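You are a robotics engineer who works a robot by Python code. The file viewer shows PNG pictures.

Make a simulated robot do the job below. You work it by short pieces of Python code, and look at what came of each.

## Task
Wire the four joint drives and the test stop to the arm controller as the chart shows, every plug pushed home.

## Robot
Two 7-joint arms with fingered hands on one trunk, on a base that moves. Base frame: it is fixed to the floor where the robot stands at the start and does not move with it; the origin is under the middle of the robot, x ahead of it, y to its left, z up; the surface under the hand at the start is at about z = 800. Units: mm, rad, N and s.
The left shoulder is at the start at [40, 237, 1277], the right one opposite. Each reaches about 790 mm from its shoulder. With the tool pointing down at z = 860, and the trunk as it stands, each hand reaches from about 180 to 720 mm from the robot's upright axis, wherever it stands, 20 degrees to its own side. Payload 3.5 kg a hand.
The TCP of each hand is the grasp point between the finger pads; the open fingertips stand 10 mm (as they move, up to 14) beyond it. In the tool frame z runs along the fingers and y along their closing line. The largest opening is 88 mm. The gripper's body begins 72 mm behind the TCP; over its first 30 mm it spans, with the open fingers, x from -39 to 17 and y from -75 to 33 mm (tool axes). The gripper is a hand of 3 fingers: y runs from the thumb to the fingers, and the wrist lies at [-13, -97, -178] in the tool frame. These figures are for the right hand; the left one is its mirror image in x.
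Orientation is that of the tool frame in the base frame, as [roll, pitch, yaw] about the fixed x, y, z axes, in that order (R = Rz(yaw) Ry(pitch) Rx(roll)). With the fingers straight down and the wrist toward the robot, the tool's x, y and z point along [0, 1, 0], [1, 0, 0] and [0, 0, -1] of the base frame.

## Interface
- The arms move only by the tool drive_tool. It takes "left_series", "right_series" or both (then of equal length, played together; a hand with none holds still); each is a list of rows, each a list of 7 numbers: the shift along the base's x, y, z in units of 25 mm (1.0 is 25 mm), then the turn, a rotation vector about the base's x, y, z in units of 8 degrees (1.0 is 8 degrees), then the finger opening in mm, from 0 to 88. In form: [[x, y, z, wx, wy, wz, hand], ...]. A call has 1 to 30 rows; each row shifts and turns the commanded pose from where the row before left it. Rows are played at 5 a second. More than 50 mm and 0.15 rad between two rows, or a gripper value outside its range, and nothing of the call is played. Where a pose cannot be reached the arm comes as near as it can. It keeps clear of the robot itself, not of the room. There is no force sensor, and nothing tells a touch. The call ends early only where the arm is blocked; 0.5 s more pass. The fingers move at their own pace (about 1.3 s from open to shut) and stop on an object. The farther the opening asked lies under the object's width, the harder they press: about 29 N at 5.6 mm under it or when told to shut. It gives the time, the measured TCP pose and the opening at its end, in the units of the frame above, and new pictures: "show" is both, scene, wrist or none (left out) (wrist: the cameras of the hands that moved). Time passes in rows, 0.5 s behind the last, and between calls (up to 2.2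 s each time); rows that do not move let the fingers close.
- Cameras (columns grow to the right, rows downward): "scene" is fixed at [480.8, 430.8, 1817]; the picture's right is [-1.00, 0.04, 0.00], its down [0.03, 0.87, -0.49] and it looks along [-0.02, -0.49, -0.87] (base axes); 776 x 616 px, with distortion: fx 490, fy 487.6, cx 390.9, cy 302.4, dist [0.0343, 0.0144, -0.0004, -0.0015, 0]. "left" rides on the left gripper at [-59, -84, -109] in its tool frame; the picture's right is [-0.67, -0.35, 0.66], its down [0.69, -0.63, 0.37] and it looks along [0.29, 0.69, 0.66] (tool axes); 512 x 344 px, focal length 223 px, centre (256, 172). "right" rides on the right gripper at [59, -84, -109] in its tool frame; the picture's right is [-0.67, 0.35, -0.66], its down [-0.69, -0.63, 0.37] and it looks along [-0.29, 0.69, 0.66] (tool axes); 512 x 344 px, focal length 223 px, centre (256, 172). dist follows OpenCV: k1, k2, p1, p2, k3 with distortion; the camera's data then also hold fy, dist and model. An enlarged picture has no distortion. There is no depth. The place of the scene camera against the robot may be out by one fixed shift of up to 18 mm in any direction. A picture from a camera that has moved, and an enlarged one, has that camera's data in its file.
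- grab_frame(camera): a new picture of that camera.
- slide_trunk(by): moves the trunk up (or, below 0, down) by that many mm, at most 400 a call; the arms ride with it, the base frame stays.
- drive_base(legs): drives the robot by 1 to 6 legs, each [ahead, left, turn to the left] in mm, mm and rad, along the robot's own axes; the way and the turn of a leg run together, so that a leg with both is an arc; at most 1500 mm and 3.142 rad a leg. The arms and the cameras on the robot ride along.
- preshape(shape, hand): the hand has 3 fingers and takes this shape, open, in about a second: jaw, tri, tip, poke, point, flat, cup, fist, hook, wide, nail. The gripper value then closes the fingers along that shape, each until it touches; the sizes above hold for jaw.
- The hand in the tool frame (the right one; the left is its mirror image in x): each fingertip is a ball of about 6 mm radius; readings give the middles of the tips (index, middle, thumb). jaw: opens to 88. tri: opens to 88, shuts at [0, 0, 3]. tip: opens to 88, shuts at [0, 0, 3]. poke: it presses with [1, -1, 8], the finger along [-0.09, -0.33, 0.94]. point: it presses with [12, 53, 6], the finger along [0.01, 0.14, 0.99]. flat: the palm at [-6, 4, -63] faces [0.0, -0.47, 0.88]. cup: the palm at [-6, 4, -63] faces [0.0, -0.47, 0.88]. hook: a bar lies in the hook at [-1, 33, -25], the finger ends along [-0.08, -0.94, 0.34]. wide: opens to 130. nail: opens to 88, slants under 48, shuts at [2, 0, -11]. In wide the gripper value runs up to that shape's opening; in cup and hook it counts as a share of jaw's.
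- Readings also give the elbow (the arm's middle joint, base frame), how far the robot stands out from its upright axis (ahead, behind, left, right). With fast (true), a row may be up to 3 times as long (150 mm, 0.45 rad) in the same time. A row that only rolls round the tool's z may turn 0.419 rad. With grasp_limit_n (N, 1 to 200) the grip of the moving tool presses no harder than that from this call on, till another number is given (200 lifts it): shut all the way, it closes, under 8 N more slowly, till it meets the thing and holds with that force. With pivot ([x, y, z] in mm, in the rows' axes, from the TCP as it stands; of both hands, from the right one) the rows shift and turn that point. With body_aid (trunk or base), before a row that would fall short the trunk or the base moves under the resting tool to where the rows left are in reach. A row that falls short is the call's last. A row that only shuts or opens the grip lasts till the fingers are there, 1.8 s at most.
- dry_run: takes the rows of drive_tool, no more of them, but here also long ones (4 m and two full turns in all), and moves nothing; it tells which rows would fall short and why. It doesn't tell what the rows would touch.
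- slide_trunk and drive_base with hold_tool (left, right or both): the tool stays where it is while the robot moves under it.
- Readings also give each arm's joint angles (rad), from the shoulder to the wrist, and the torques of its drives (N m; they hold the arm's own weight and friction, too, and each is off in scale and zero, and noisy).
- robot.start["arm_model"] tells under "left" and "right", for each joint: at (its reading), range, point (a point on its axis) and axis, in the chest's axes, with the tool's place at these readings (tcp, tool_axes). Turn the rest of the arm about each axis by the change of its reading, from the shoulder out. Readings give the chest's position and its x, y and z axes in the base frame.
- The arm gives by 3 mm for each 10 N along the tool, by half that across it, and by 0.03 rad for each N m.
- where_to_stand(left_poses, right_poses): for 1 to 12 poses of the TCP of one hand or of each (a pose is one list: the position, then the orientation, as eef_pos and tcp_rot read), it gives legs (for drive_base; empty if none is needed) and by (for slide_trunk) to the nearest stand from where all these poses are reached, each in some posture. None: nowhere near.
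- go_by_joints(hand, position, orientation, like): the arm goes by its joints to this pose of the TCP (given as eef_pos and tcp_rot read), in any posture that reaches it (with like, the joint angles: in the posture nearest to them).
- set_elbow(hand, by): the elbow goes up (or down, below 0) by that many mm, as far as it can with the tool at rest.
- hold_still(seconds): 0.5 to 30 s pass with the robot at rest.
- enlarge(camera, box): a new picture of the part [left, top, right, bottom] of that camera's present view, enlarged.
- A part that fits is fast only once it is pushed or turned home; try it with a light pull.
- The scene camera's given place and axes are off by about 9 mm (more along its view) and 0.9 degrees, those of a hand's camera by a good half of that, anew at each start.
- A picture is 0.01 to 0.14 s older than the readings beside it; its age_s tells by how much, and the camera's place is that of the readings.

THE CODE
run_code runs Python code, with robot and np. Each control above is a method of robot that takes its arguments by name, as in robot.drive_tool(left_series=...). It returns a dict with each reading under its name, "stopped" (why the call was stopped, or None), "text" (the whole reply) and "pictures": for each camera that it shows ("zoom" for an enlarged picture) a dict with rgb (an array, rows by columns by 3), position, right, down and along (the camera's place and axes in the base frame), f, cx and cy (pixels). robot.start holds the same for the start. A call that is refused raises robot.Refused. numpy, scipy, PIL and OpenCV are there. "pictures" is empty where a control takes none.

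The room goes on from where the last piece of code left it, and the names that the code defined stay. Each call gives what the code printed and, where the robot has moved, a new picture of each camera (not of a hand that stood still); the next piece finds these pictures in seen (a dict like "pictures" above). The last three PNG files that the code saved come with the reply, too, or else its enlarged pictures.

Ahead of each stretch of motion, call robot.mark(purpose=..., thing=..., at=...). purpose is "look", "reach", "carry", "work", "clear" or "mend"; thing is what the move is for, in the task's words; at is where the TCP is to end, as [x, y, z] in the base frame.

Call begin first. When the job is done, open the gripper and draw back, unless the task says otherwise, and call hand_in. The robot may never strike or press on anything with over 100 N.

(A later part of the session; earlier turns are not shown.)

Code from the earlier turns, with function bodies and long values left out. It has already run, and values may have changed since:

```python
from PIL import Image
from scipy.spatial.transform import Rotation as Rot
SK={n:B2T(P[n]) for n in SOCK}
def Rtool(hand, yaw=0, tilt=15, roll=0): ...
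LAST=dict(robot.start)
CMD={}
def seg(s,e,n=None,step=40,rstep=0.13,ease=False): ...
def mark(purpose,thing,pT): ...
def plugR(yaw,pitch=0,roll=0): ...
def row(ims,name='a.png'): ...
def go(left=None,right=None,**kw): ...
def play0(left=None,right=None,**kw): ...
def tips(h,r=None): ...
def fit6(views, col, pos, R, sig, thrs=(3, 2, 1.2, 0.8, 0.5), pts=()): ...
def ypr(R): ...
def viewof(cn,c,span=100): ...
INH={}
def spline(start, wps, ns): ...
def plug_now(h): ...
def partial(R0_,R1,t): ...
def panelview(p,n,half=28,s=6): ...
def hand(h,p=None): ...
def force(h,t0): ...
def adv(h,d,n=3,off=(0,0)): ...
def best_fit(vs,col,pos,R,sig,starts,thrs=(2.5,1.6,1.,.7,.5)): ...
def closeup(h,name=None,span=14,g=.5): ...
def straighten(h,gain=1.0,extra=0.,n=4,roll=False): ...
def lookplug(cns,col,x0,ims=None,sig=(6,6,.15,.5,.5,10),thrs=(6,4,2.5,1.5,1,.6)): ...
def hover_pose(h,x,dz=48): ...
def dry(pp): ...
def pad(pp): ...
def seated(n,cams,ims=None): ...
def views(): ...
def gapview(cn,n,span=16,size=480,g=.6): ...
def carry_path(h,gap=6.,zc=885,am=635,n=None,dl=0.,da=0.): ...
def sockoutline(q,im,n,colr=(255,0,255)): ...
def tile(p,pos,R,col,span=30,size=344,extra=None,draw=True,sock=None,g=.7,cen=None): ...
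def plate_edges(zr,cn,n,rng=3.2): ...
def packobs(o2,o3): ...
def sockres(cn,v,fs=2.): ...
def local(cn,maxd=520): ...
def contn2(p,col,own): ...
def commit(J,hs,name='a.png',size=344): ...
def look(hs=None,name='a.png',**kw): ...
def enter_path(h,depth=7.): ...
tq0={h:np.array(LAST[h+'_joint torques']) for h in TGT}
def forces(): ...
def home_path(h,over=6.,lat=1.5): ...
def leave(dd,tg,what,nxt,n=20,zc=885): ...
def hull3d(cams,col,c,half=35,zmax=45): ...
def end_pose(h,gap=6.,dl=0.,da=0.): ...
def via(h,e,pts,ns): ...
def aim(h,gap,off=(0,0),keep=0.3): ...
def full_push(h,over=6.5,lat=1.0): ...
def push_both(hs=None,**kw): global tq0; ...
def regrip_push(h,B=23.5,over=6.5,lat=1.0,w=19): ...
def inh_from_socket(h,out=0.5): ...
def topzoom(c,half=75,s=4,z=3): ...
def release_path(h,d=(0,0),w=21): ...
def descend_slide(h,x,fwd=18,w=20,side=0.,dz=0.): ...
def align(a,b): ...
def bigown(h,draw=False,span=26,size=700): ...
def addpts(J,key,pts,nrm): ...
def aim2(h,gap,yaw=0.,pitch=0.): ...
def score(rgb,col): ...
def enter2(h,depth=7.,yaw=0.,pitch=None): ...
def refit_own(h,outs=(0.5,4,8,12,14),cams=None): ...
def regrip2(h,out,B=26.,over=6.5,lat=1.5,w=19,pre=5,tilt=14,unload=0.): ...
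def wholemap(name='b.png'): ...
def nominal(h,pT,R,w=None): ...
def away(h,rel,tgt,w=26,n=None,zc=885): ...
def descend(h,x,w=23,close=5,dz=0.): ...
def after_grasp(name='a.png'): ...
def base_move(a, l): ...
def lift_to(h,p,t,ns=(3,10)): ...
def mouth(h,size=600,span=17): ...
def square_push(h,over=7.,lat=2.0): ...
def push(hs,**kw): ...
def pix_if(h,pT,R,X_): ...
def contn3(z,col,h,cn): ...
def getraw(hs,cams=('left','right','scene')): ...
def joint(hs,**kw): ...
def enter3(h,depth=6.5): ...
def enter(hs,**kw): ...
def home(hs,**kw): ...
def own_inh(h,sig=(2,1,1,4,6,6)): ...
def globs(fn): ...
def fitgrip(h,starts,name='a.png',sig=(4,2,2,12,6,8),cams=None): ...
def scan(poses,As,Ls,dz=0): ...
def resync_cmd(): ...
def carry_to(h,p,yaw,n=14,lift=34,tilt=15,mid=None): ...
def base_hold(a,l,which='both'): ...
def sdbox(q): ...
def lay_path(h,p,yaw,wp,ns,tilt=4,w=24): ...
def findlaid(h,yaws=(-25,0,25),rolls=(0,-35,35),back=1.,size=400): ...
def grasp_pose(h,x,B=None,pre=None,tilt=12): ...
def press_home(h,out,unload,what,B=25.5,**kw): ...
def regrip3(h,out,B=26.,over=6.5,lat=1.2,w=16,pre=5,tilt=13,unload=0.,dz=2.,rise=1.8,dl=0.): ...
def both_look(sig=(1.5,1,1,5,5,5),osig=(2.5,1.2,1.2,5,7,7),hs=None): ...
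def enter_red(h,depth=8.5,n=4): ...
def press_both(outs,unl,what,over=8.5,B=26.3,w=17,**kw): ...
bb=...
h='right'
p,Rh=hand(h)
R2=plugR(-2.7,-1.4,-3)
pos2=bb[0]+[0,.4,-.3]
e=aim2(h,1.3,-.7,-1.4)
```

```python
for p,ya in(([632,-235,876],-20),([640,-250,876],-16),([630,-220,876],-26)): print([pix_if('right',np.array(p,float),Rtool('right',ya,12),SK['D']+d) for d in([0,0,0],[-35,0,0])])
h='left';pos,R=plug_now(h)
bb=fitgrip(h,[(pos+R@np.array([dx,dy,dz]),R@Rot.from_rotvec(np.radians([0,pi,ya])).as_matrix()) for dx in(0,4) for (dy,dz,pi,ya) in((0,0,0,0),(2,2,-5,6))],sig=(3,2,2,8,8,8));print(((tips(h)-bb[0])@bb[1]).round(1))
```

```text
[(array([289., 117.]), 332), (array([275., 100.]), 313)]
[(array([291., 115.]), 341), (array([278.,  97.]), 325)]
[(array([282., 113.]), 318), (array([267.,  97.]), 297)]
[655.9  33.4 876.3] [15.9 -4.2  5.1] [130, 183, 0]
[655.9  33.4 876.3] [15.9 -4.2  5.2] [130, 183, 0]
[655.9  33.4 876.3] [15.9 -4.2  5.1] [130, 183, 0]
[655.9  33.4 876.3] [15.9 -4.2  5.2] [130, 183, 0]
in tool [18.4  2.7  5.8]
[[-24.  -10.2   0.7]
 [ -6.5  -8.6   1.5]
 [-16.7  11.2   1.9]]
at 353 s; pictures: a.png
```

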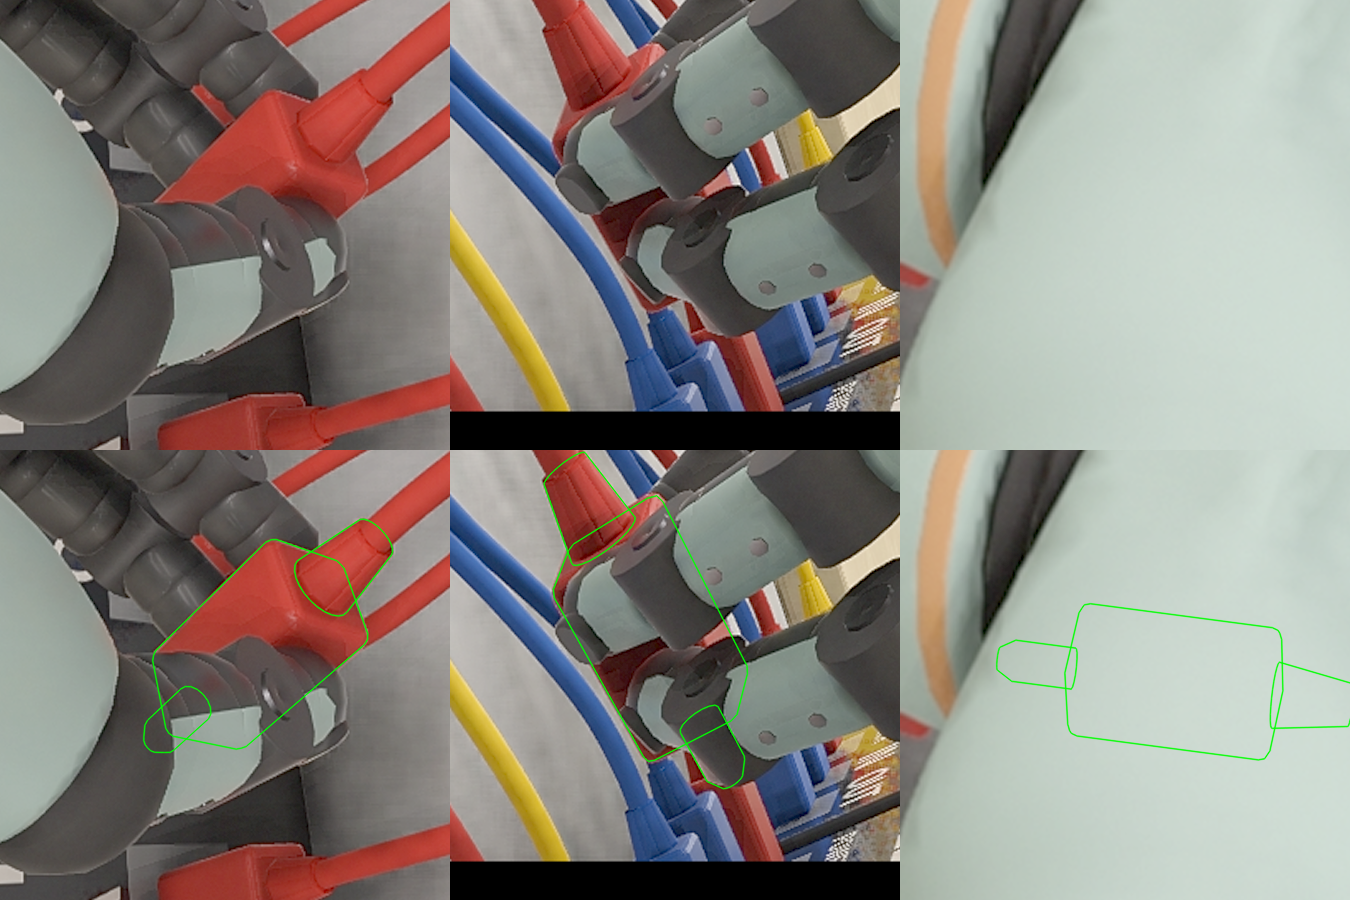

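```python
pr=away('right',release_path('right',(-7.5,1.),w=18),(np.array([632,-235,876.]),Rtool('right',-20,12)),w=22,n=12)
h='left';s=CMD[h];e=aim2(h,5.,0.,-1.);e=(e[0]+[0,0,.8],e[1],5);print(e[0],ypr(e[1]@Rtool(h,0,0).T))
pl_=[s]*8+spline(s,[(np.array([658,-32,875.]),partial(s[1],e[1],.7),5),(e[0]+[-7,0,15],partial(s[1],e[1],.98),5),e],[4,3,3])
pp={'left':pl_,'right':pr}
if dry(pp):
    mark('clear','red plug in WRIST POWER',pr[5][0]);r=play0(None,pr[:6])
    if not r['stopped']:
        mark('carry','red plug to D',e[0]);go(pl_[6:],pr[6:]);both_look(hs=['left']);ims=[];seated('WR_P',['scene','right'],ims);seated('BUS',['right'],ims);row(ims,'c.png')
```

```text
[682.49 -51.9  838.85] [ 6.22 -8.49  0.83]
{'left': [19.0, 0.06, 18.0], 'right': [16.0, 0.052, 18.0]} ['every row is in reach']
left at [684.87 -50.9  837.93] err [ 2.38  1.   -0.92] rot [-0.66 -0.38 -0.18] w 8.4 elb [ 465.  257. 1019.]
right at [ 632.62 -234.13  874.4 ] err [-0.38 -2.43 -1.6 ] rot [ 0.64 -0.68 -1.04] w 21.8 elb [ 338. -485. 1073.]
views [(0, 8, 0, [-0.2, 0.0, -0.8], [-0.01, -0.0, 0.02]), (0, 9, 0, [1.4, 0.7, -0.4], [-0.07, 0.2, -0.01])]
left in tool [18.2  1.9  5.5] turned [-1.1 -2.   3. ] [247]
left D front [-14.4   0.5   0.6] tip [-4.5  1.4  1.6] ypr [ 4.8 -5.4  4.4] sd [0.19 0.27 0.28] [266, 138, 0] in tool [18.3  1.2  4.8] view [-0.2 -0.  -0.8] [-0.01 -0.01  0.03]
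left tips in plug frame [[-23.4, -7.9, 1.0], [-9.3, -9.6, 1.9], [-18.4, 11.2, 0.5]] hand ypr [ 6.1 -8.8  0.1]
WR_P front-sock [-0.73  0.06  0.37] ypr [-0.1 -0.1  0.9] sd 0.13 [181, 76]
BUS front-sock [-0.42 -0.34 -0.16] ypr [ 1.8 -2.9  1.2] sd 0.28 [269]
at 359 s; pictures: scene, right, left, a.png, b.png, c.png
```

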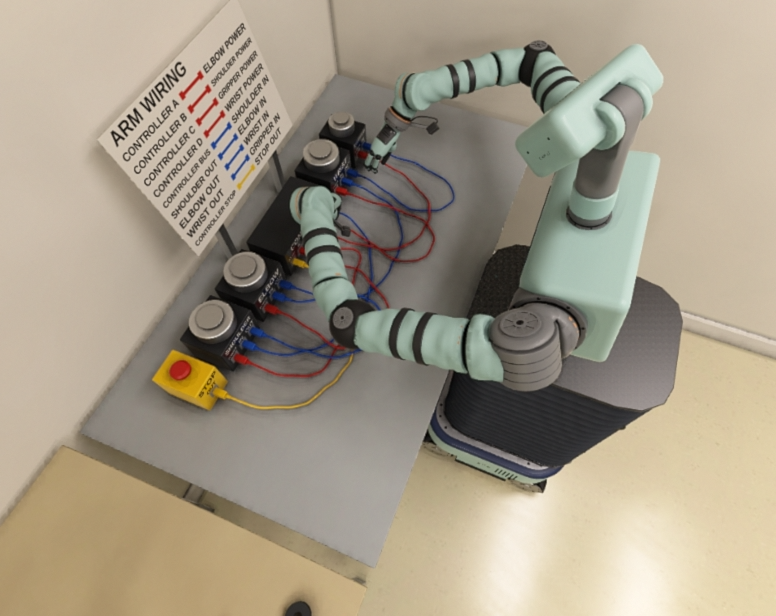

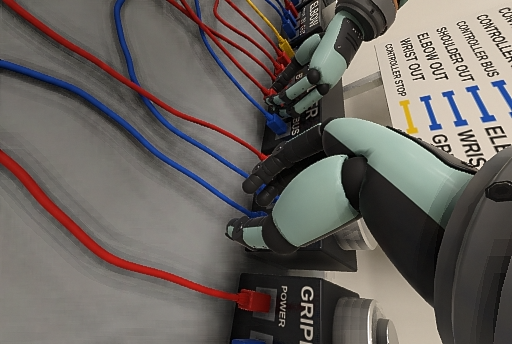

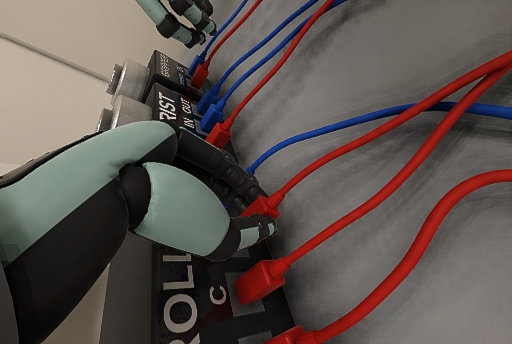

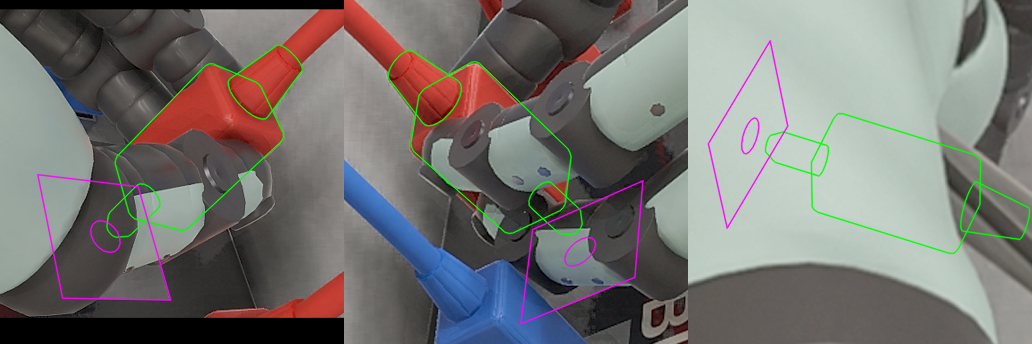

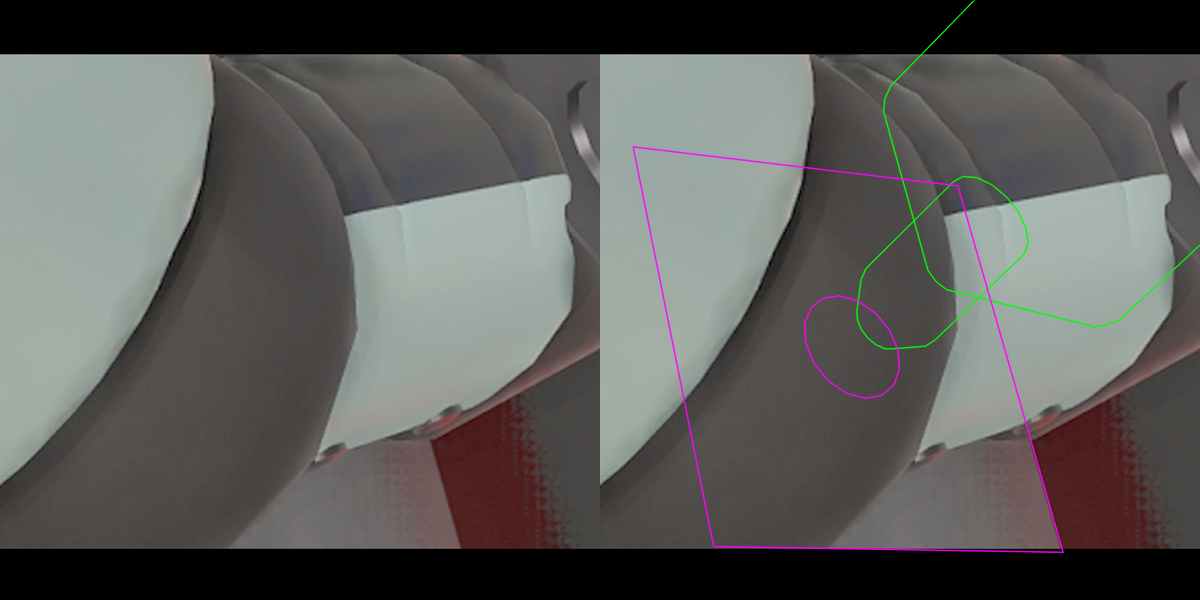

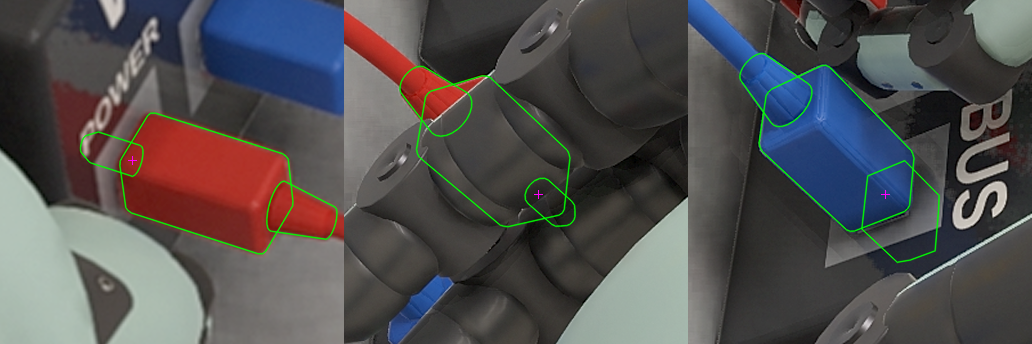

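```python
h='left';e=aim2(h,2.3,1.,-3.);mark('work','red plug into D',e[0]+[10,0,0]);go(seg(CMD[h],e,n=2),None);both_look(hs=['left'],sig=(1,.7,.7,3,3,3),osig=(1,.5,.5,2,3,3))
```

```text
left at [687.39 -49.63 837.37] err [ 2.68  1.75 -1.11] rot [-0.61 -0.58 -0.12] w 9.2 elb [ 464.  248. 1018.]
views [(0, 7, 0, [-0.4, -0.8, -0.3], [0.06, -0.08, -0.05]), (0, 12, 0, [0.6, 0.8, 0.7], [-0.07, 0.12, 0.07])]
left in tool [19.   0.3  5.7] turned [-1.1  0.9  4.7] [243]
left D front [-12.1   1.8   0.3] tip [-2.2  3.2  1.1] ypr [ 8.2 -4.6  2.3] sd [0.18 0.27 0.26] [257, 117, 28] in tool [18.8 -0.9  4.4] view [-0.4 -1.  -0.8] [ 0.07 -0.08 -0.03]
left tips in plug frame [[-22.7, -7.2, 2.7], [-9.5, -9.0, 1.3], [-19.0, 10.3, 1.7]] hand ypr [ 2.4 -6.7  0.1]
at 360 s; pictures: scene, left, a.png, b.png
```

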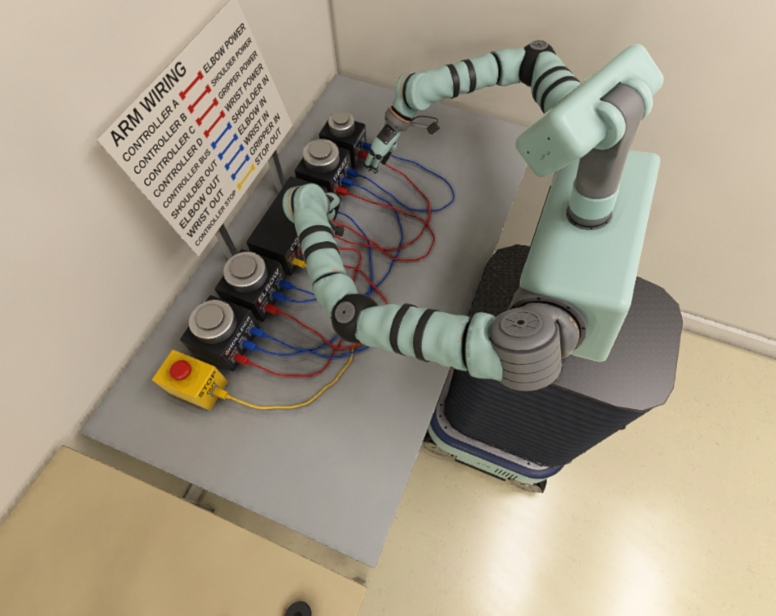

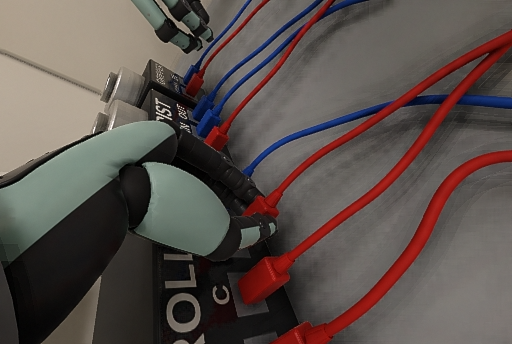

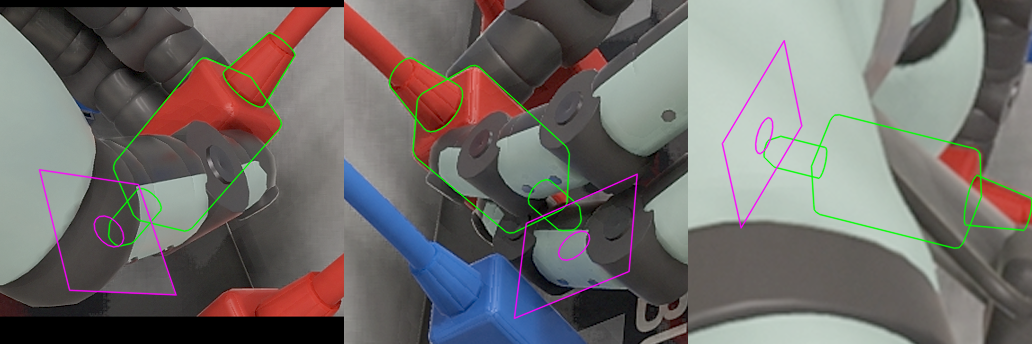

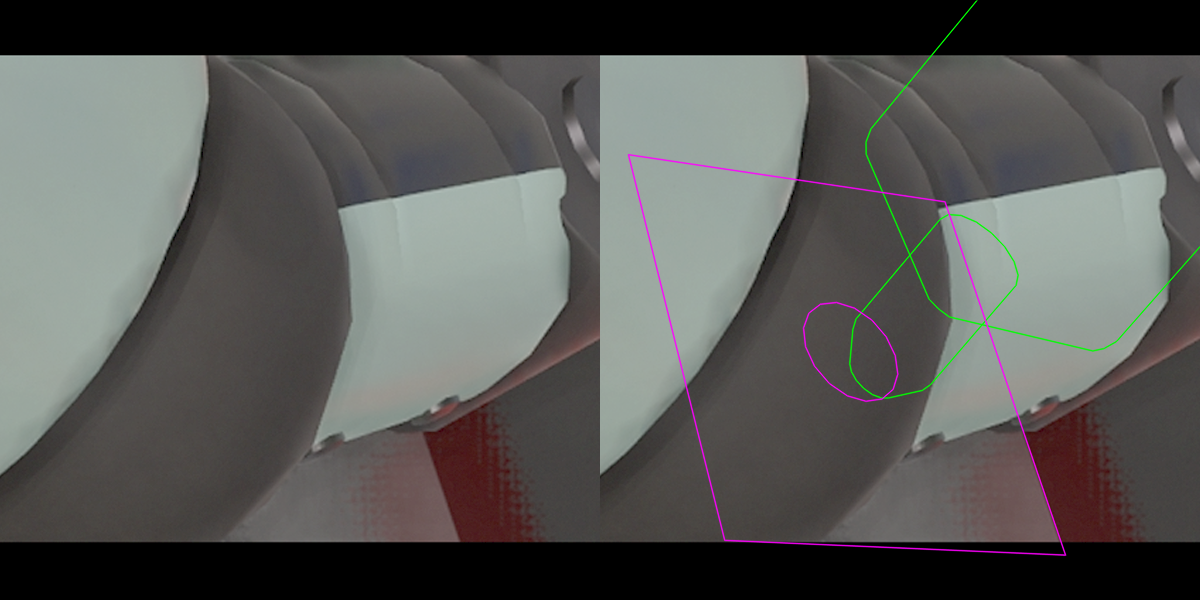

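```python
h='left';e=aim2(h,1.8,3.,-4.);print(e[0]-CMD[h][0]);go(seg(CMD[h],e,n=2),None);both_look(hs=['left'],sig=(1,.7,.7,3,3,3),osig=(1,.7,.7,2,3,4))
```

```text
[ 0.3  -0.53 -0.8 ]
left at [688.41 -51.08 837.02] err [ 3.39  0.83 -0.65] rot [-0.59 -0.3  -0.1 ] w 8.5 elb [ 464.  234. 1020.]
views [(0, 6, 0, [0.4, -0.2, -0.6], [-0.0, -0.0, -0.04]), (0, 11, 0, [0.6, 0.8, 0.7], [-0.08, 0.12, 0.07])]
left in tool [19.3 -1.4  4.6] turned [-0.6  1.3 -1.8] [242]
left D front [-10.5   0.2  -1.2] tip [-0.5  0.4 -0.8] ypr [ 1.2 -2.4  1.8] sd [0.19 0.3  0.29] [257, 110, 32] in tool [19.3 -1.5  4.4] view [ 0.4 -0.3 -0.8] [ 0.    0.   -0.04]
left tips in plug frame [[-22.7, -8.2, 1.5], [-9.7, -9.8, 1.0], [-18.7, 10.3, 1.2]] hand ypr [-2.8 -5.8  0.2]
at 361 s; pictures: scene, left, a.png, b.png
```

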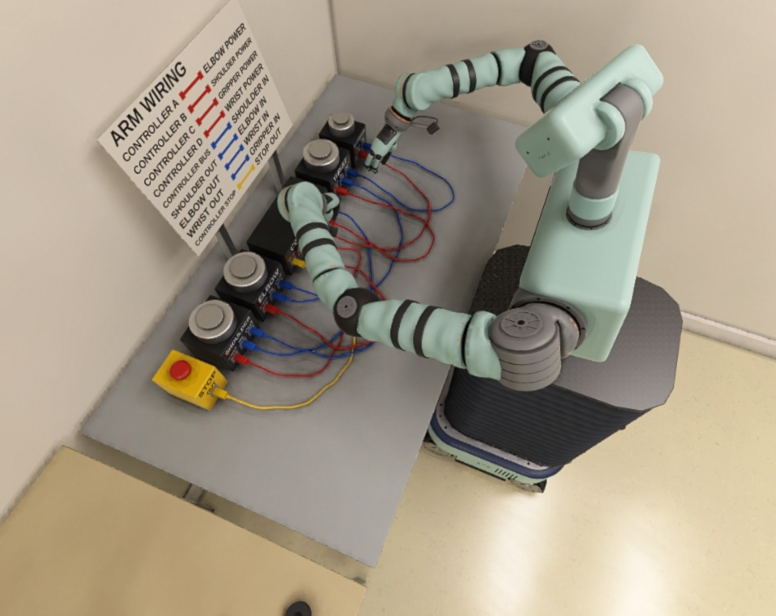

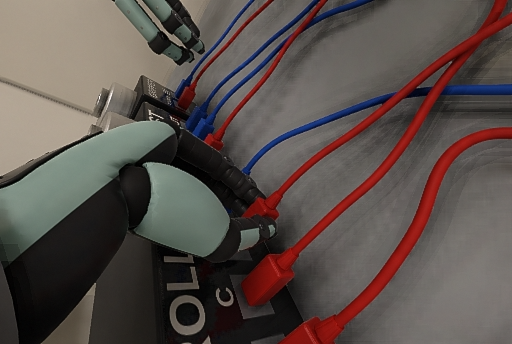

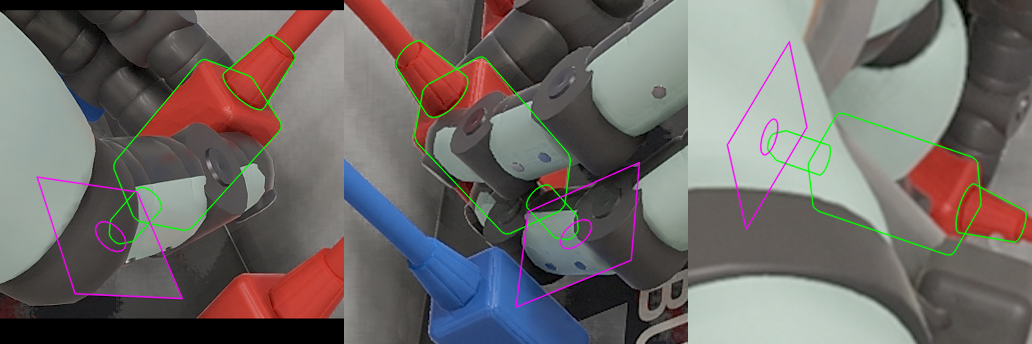

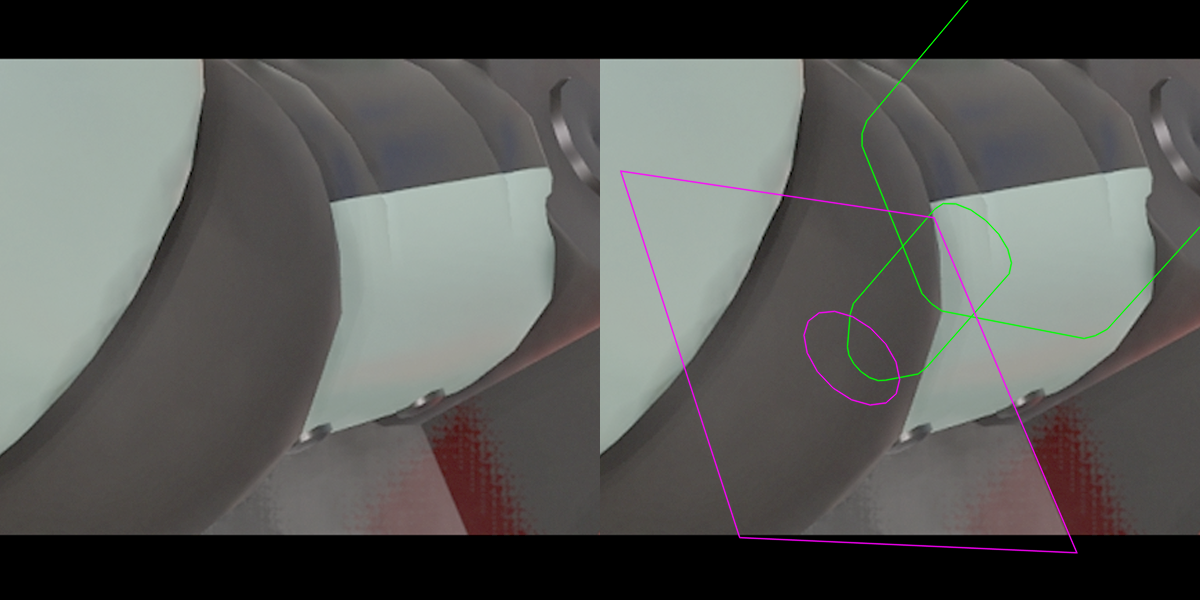

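```python
h='left';s=CMD[h];tq0[h]=np.array(LAST[h+'_joint torques']);a=(s[0]+[0,-.2,.9],s[1],5)
go([a]+seg(a,(a[0]+[10.5,.4,.7],a[1],5),n=5),None);both_look(hs=['left'],sig=(1.5,1,1,3,4,4),osig=(4,1,1,3,4,4));forces()
```

```text
left at [696.32 -50.65 838.86] err [ 0.81  1.05 -0.42] rot [-0.68 -0.19 -0.3 ] w 8.4 elb [ 466.  224. 1028.]
views [(0, 6, 0, [0.1, -0.6, -0.4], [0.03, -0.0, -0.02]), (0, 11, 0, [0.3, 0.4, 1.2], [-0.07, 0.05, 0.03])]
left in tool [16.3 -1.3  4.7] turned [0.1 0.7 0.6] [252]
left D front [-5.6  0.1  0.5] tip [4.4 0.5 0.9] ypr [ 2.1 -2.2  2.7] sd [0.18 0.31 0.29] [267, 106, 36] in tool [16.3 -1.5  4.5] view [ 0.  -0.7 -0.7] [ 0.03  0.   -0.02]
left tips in plug frame [[-23.6, -7.8, 0.8], [-7.7, -9.6, 1.8], [-17.5, 10.2, 1.1]] hand ypr [-3.1 -5.7  0.1]
left F [ 7.1 -0.1 -0.9] [[-6.4, 8.4, 2.7], [9.6, 8.8, 2.8], [-1.9, -10.0, 1.8]]
right F [ 1.5 -0.6 -1.7] [[5.5, 17.5, 3.0], [-10.2, 16.8, 2.3], [-0.1, -16.6, 2.2]]
at 363 s; pictures: scene, left, a.png, b.png
```

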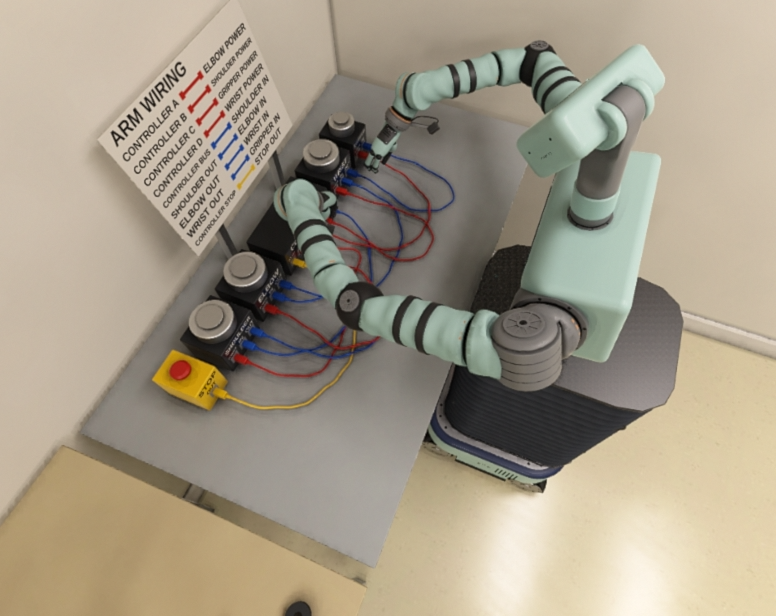

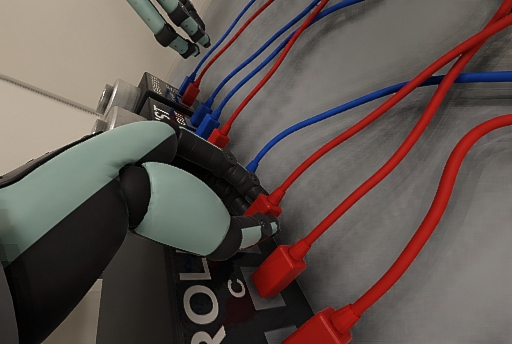

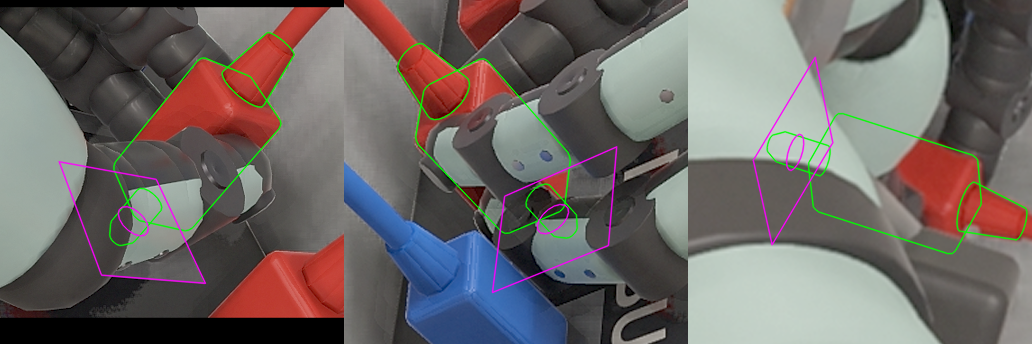

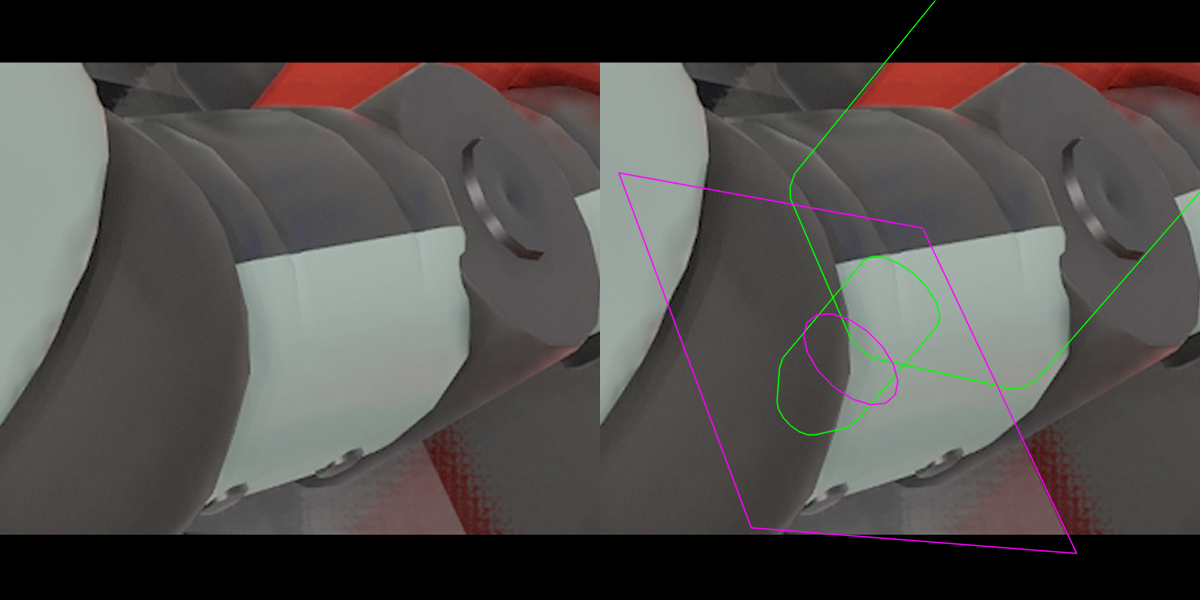

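```python
h='left';pth=regrip3(h,5.5,unload=2.,B=26.8,over=8.5,w=16,lat=3.6,dl=1.9,dz=2.2,rise=.3)
pth[1]=(pth[1][0]+[0,1.2,0],pth[1][1],pth[1][2]);pth=pth[:9]+seg(pth[8],pth[-1],n=5)
if dry({h:pth}):
    mark('work','red plug pressed home in D',pth[-1][0]);go(pth,None);views();ims=[];refit_own(h,(0.5,3,5.5));seated('D',['left','right'],ims);seated('BUS',['right'],ims);seated('C',['left'],ims)
    row(ims,'b.png');J=joint([h],sig=(2,1.2,1.2,4,3,4));commit(J,[h]);forces()
```

```text
{'left': [3.1, 0.044, 14.0]} ['every row is in reach']
left at [692.56 -49.82 840.94] err [-5.05 -1.91  2.57] rot [-0.56  0.33 -0.69] w 5.6 elb [ 465.  244. 1015.]
views [(0, 6, 0, [0.5, 0.3, -0.3], [-0.04, -0.02, -0.07]), (0, 11, 0, [-0.2, 0.4, -0.4], [-0.07, 0.02, 0.06])]
left [-2.    0.29  0.56] [-2.61  1.44 -1.37] [125]
D front-sock [-1.45 -0.2   0.38] ypr [-0.4 -1.7  6.3] sd 0.27 [136, 79]
BUS front-sock [-0.64 -0.28 -0.11] ypr [ 1.6 -1.9  1.3] sd 0.3 [261]
C front-sock [-0.53  0.35  0.63] ypr [ 0.5 -0.9  2.6] sd 0.27 [416]
left D front [-1.   1.3  1.6] tip [8.9 1.7 2.2] ypr [ 1.9 -3.5 -1. ] sd [0.36 0.67 0.82] [164, 34, 18] in tool [22.7 -2.6  7.8] view [0.6 0.5 0.1] [-0.06 -0.03 -0.06]
left F [17.9  6.7  0.7] [[-5.1, 9.0, 4.0], [10.0, 10.5, 3.6], [-2.4, -9.4, 2.1]]
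right F [ 1.3 -0.6 -1.6] [[5.5, 17.5, 3.0], [-10.2, 16.8, 2.3], [-0.1, -16.6, 2.2]]
at 367 s; pictures: scene, left, b.png, a.png
```

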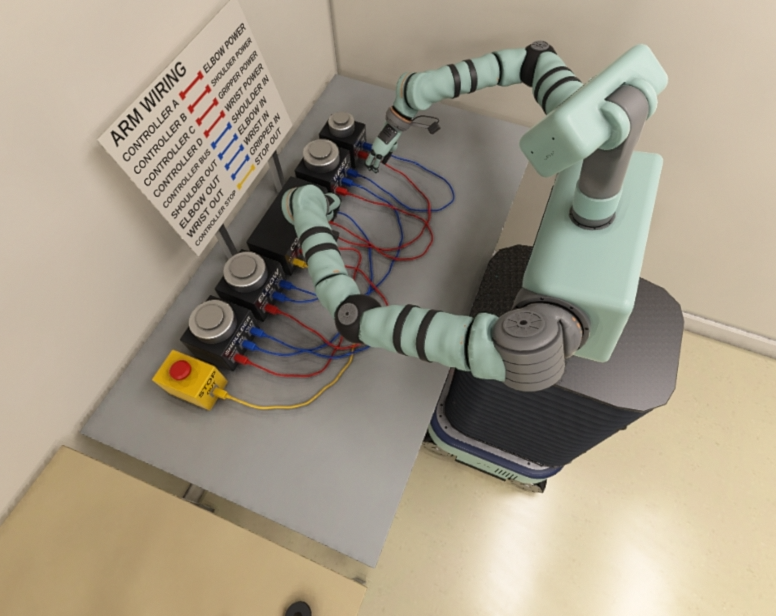

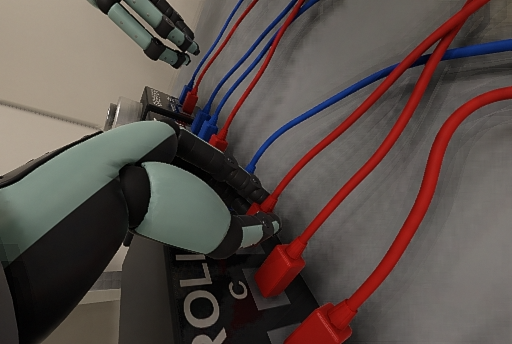

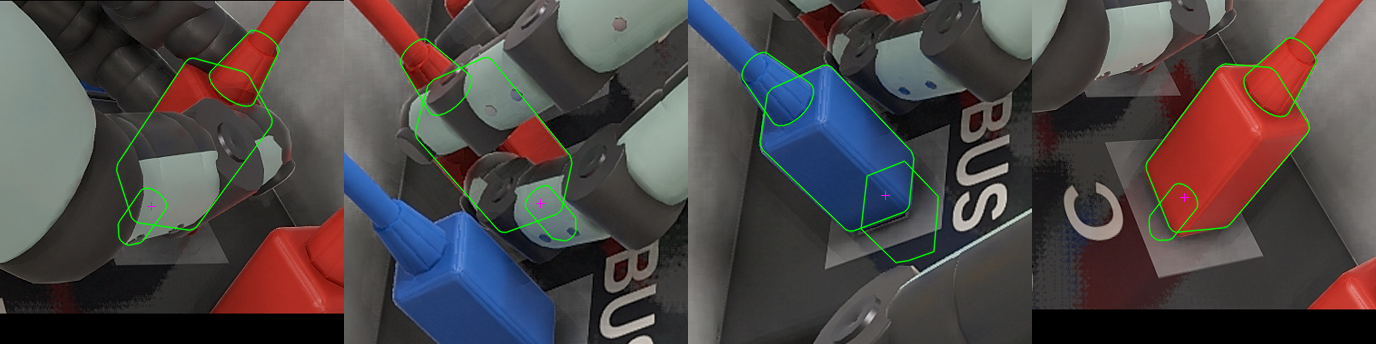

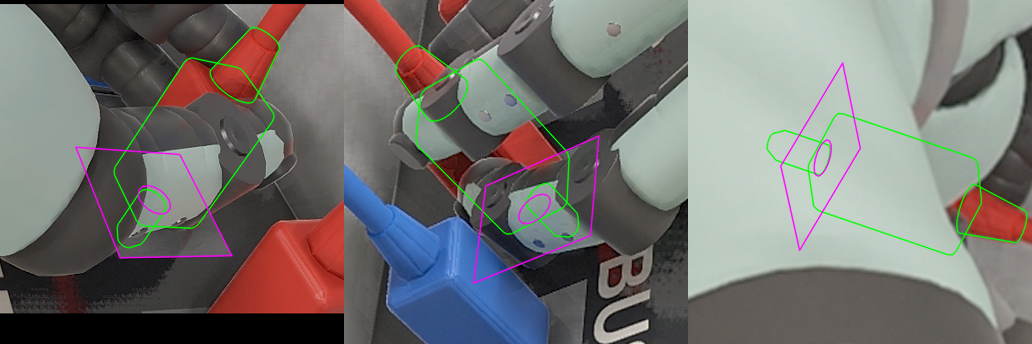

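```python
h='left';S=SK['D'];vv=[viewof(cn,S-[18,0,0],75) for cn in('left','right','scene')];res=[]
for o in(0.2,1.5,3):
    for ro in(-3,6):
        f=fit6(vv,'red',S-[o,0,0],plugR(0,0,ro),(3,.25,.25,8,3,3),(2,1.2,.7,.5));res.append(f);print((f[0]-S).round(2),ypr(f[1]).round(1),f[3])
f=max(res,key=lambda f:sum(np.sqrt(f[3])))
Image.fromarray(np.vstack([np.hstack([tile(v,f[0],f[1],'red',span=26,size=560,g=.55,draw=d,cen=S-[16,0,0]) for v in vv]) for d in(False,True)])).save('a.png')
```

```text
[-1.08  0.02  0.35] [-0.2 -1.6  5.2] [165, 78, 36]
[-1.18 -0.04  0.34] [-0.3 -1.6  6.7] [158, 78, 36]
[-1.1   0.02  0.35] [-0.2 -1.6  5.2] [165, 78, 36]
[-1.2  -0.05  0.34] [-0.3 -1.6  6.8] [157, 78, 36]
[-1.19 -0.01  0.35] [-0.3 -1.6  5.7] [158, 78, 36]
[-1.25 -0.06  0.34] [-0.4 -1.6  7. ] [154, 78, 36]
at 367 s; pictures: a.png
```

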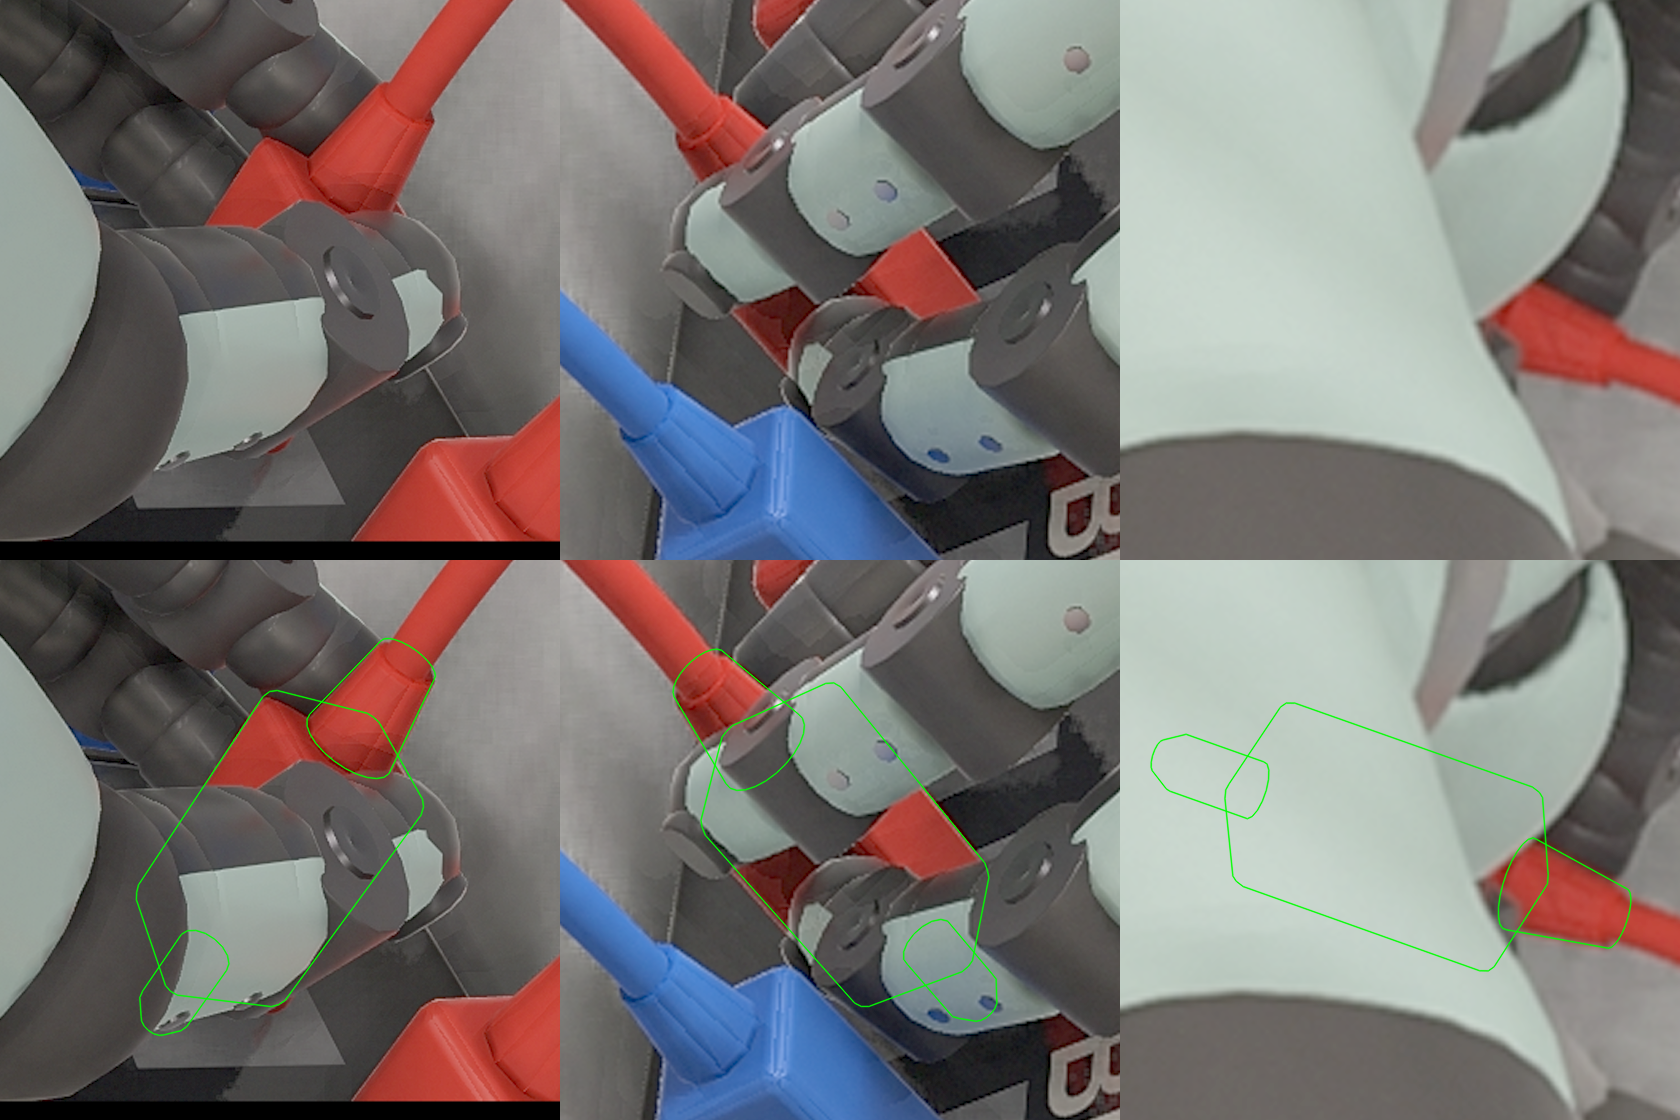

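```python
old=[tile(v,f[0],f[1],'red',span=26,size=560,g=.55,draw=True,cen=S-[16,0,0]) for v in vv]
go(adv('left',2.2,n=2,off=(-.3,.5)),None);views();vv=[viewof(cn,S-[18,0,0],75) for cn in('left','right','scene')]
f2=fit6(vv,'red',S-[.3,0,0],plugR(0,0,2),(3,.25,.25,8,3,3),(2,1.2,.7,.5));print((f2[0]-S).round(2),ypr(f2[1]).round(1),f2[3]);forces()
Image.fromarray(np.vstack([np.hstack(old),np.hstack([tile(v,f[0],f[1],'red',span=26,size=560,g=.55,cen=S-[16,0,0]) for v in vv])])).save('a.png')
```

```text
left at [694.16 -48.93 839.97] err [-5.65 -0.71  1.1 ] rot [-0.55  0.37 -0.89] w 6.4 elb [ 466.  241. 1013.]
views [(0, 6, 0, [-0.2, -0.5, -0.2], [0.02, -0.09, -0.07]), (0, 12, 0, [-0.2, 0.3, -0.3], [-0.07, 0.01, 0.06])]
[-0.78 -0.01  0.34] [ 0.7 -0.6  5.6] [173, 79, 37]
left F [21.7  5.5  0.6] [[-5.1, 9.0, 4.0], [10.0, 10.5, 3.6], [-2.7, -8.4, 1.7]]
right F [ 1.4 -0.5 -1.5] [[5.5, 17.5, 3.0], [-10.2, 16.8, 2.3], [-0.1, -16.6, 2.2]]
at 368 s; pictures: scene, a.png
```

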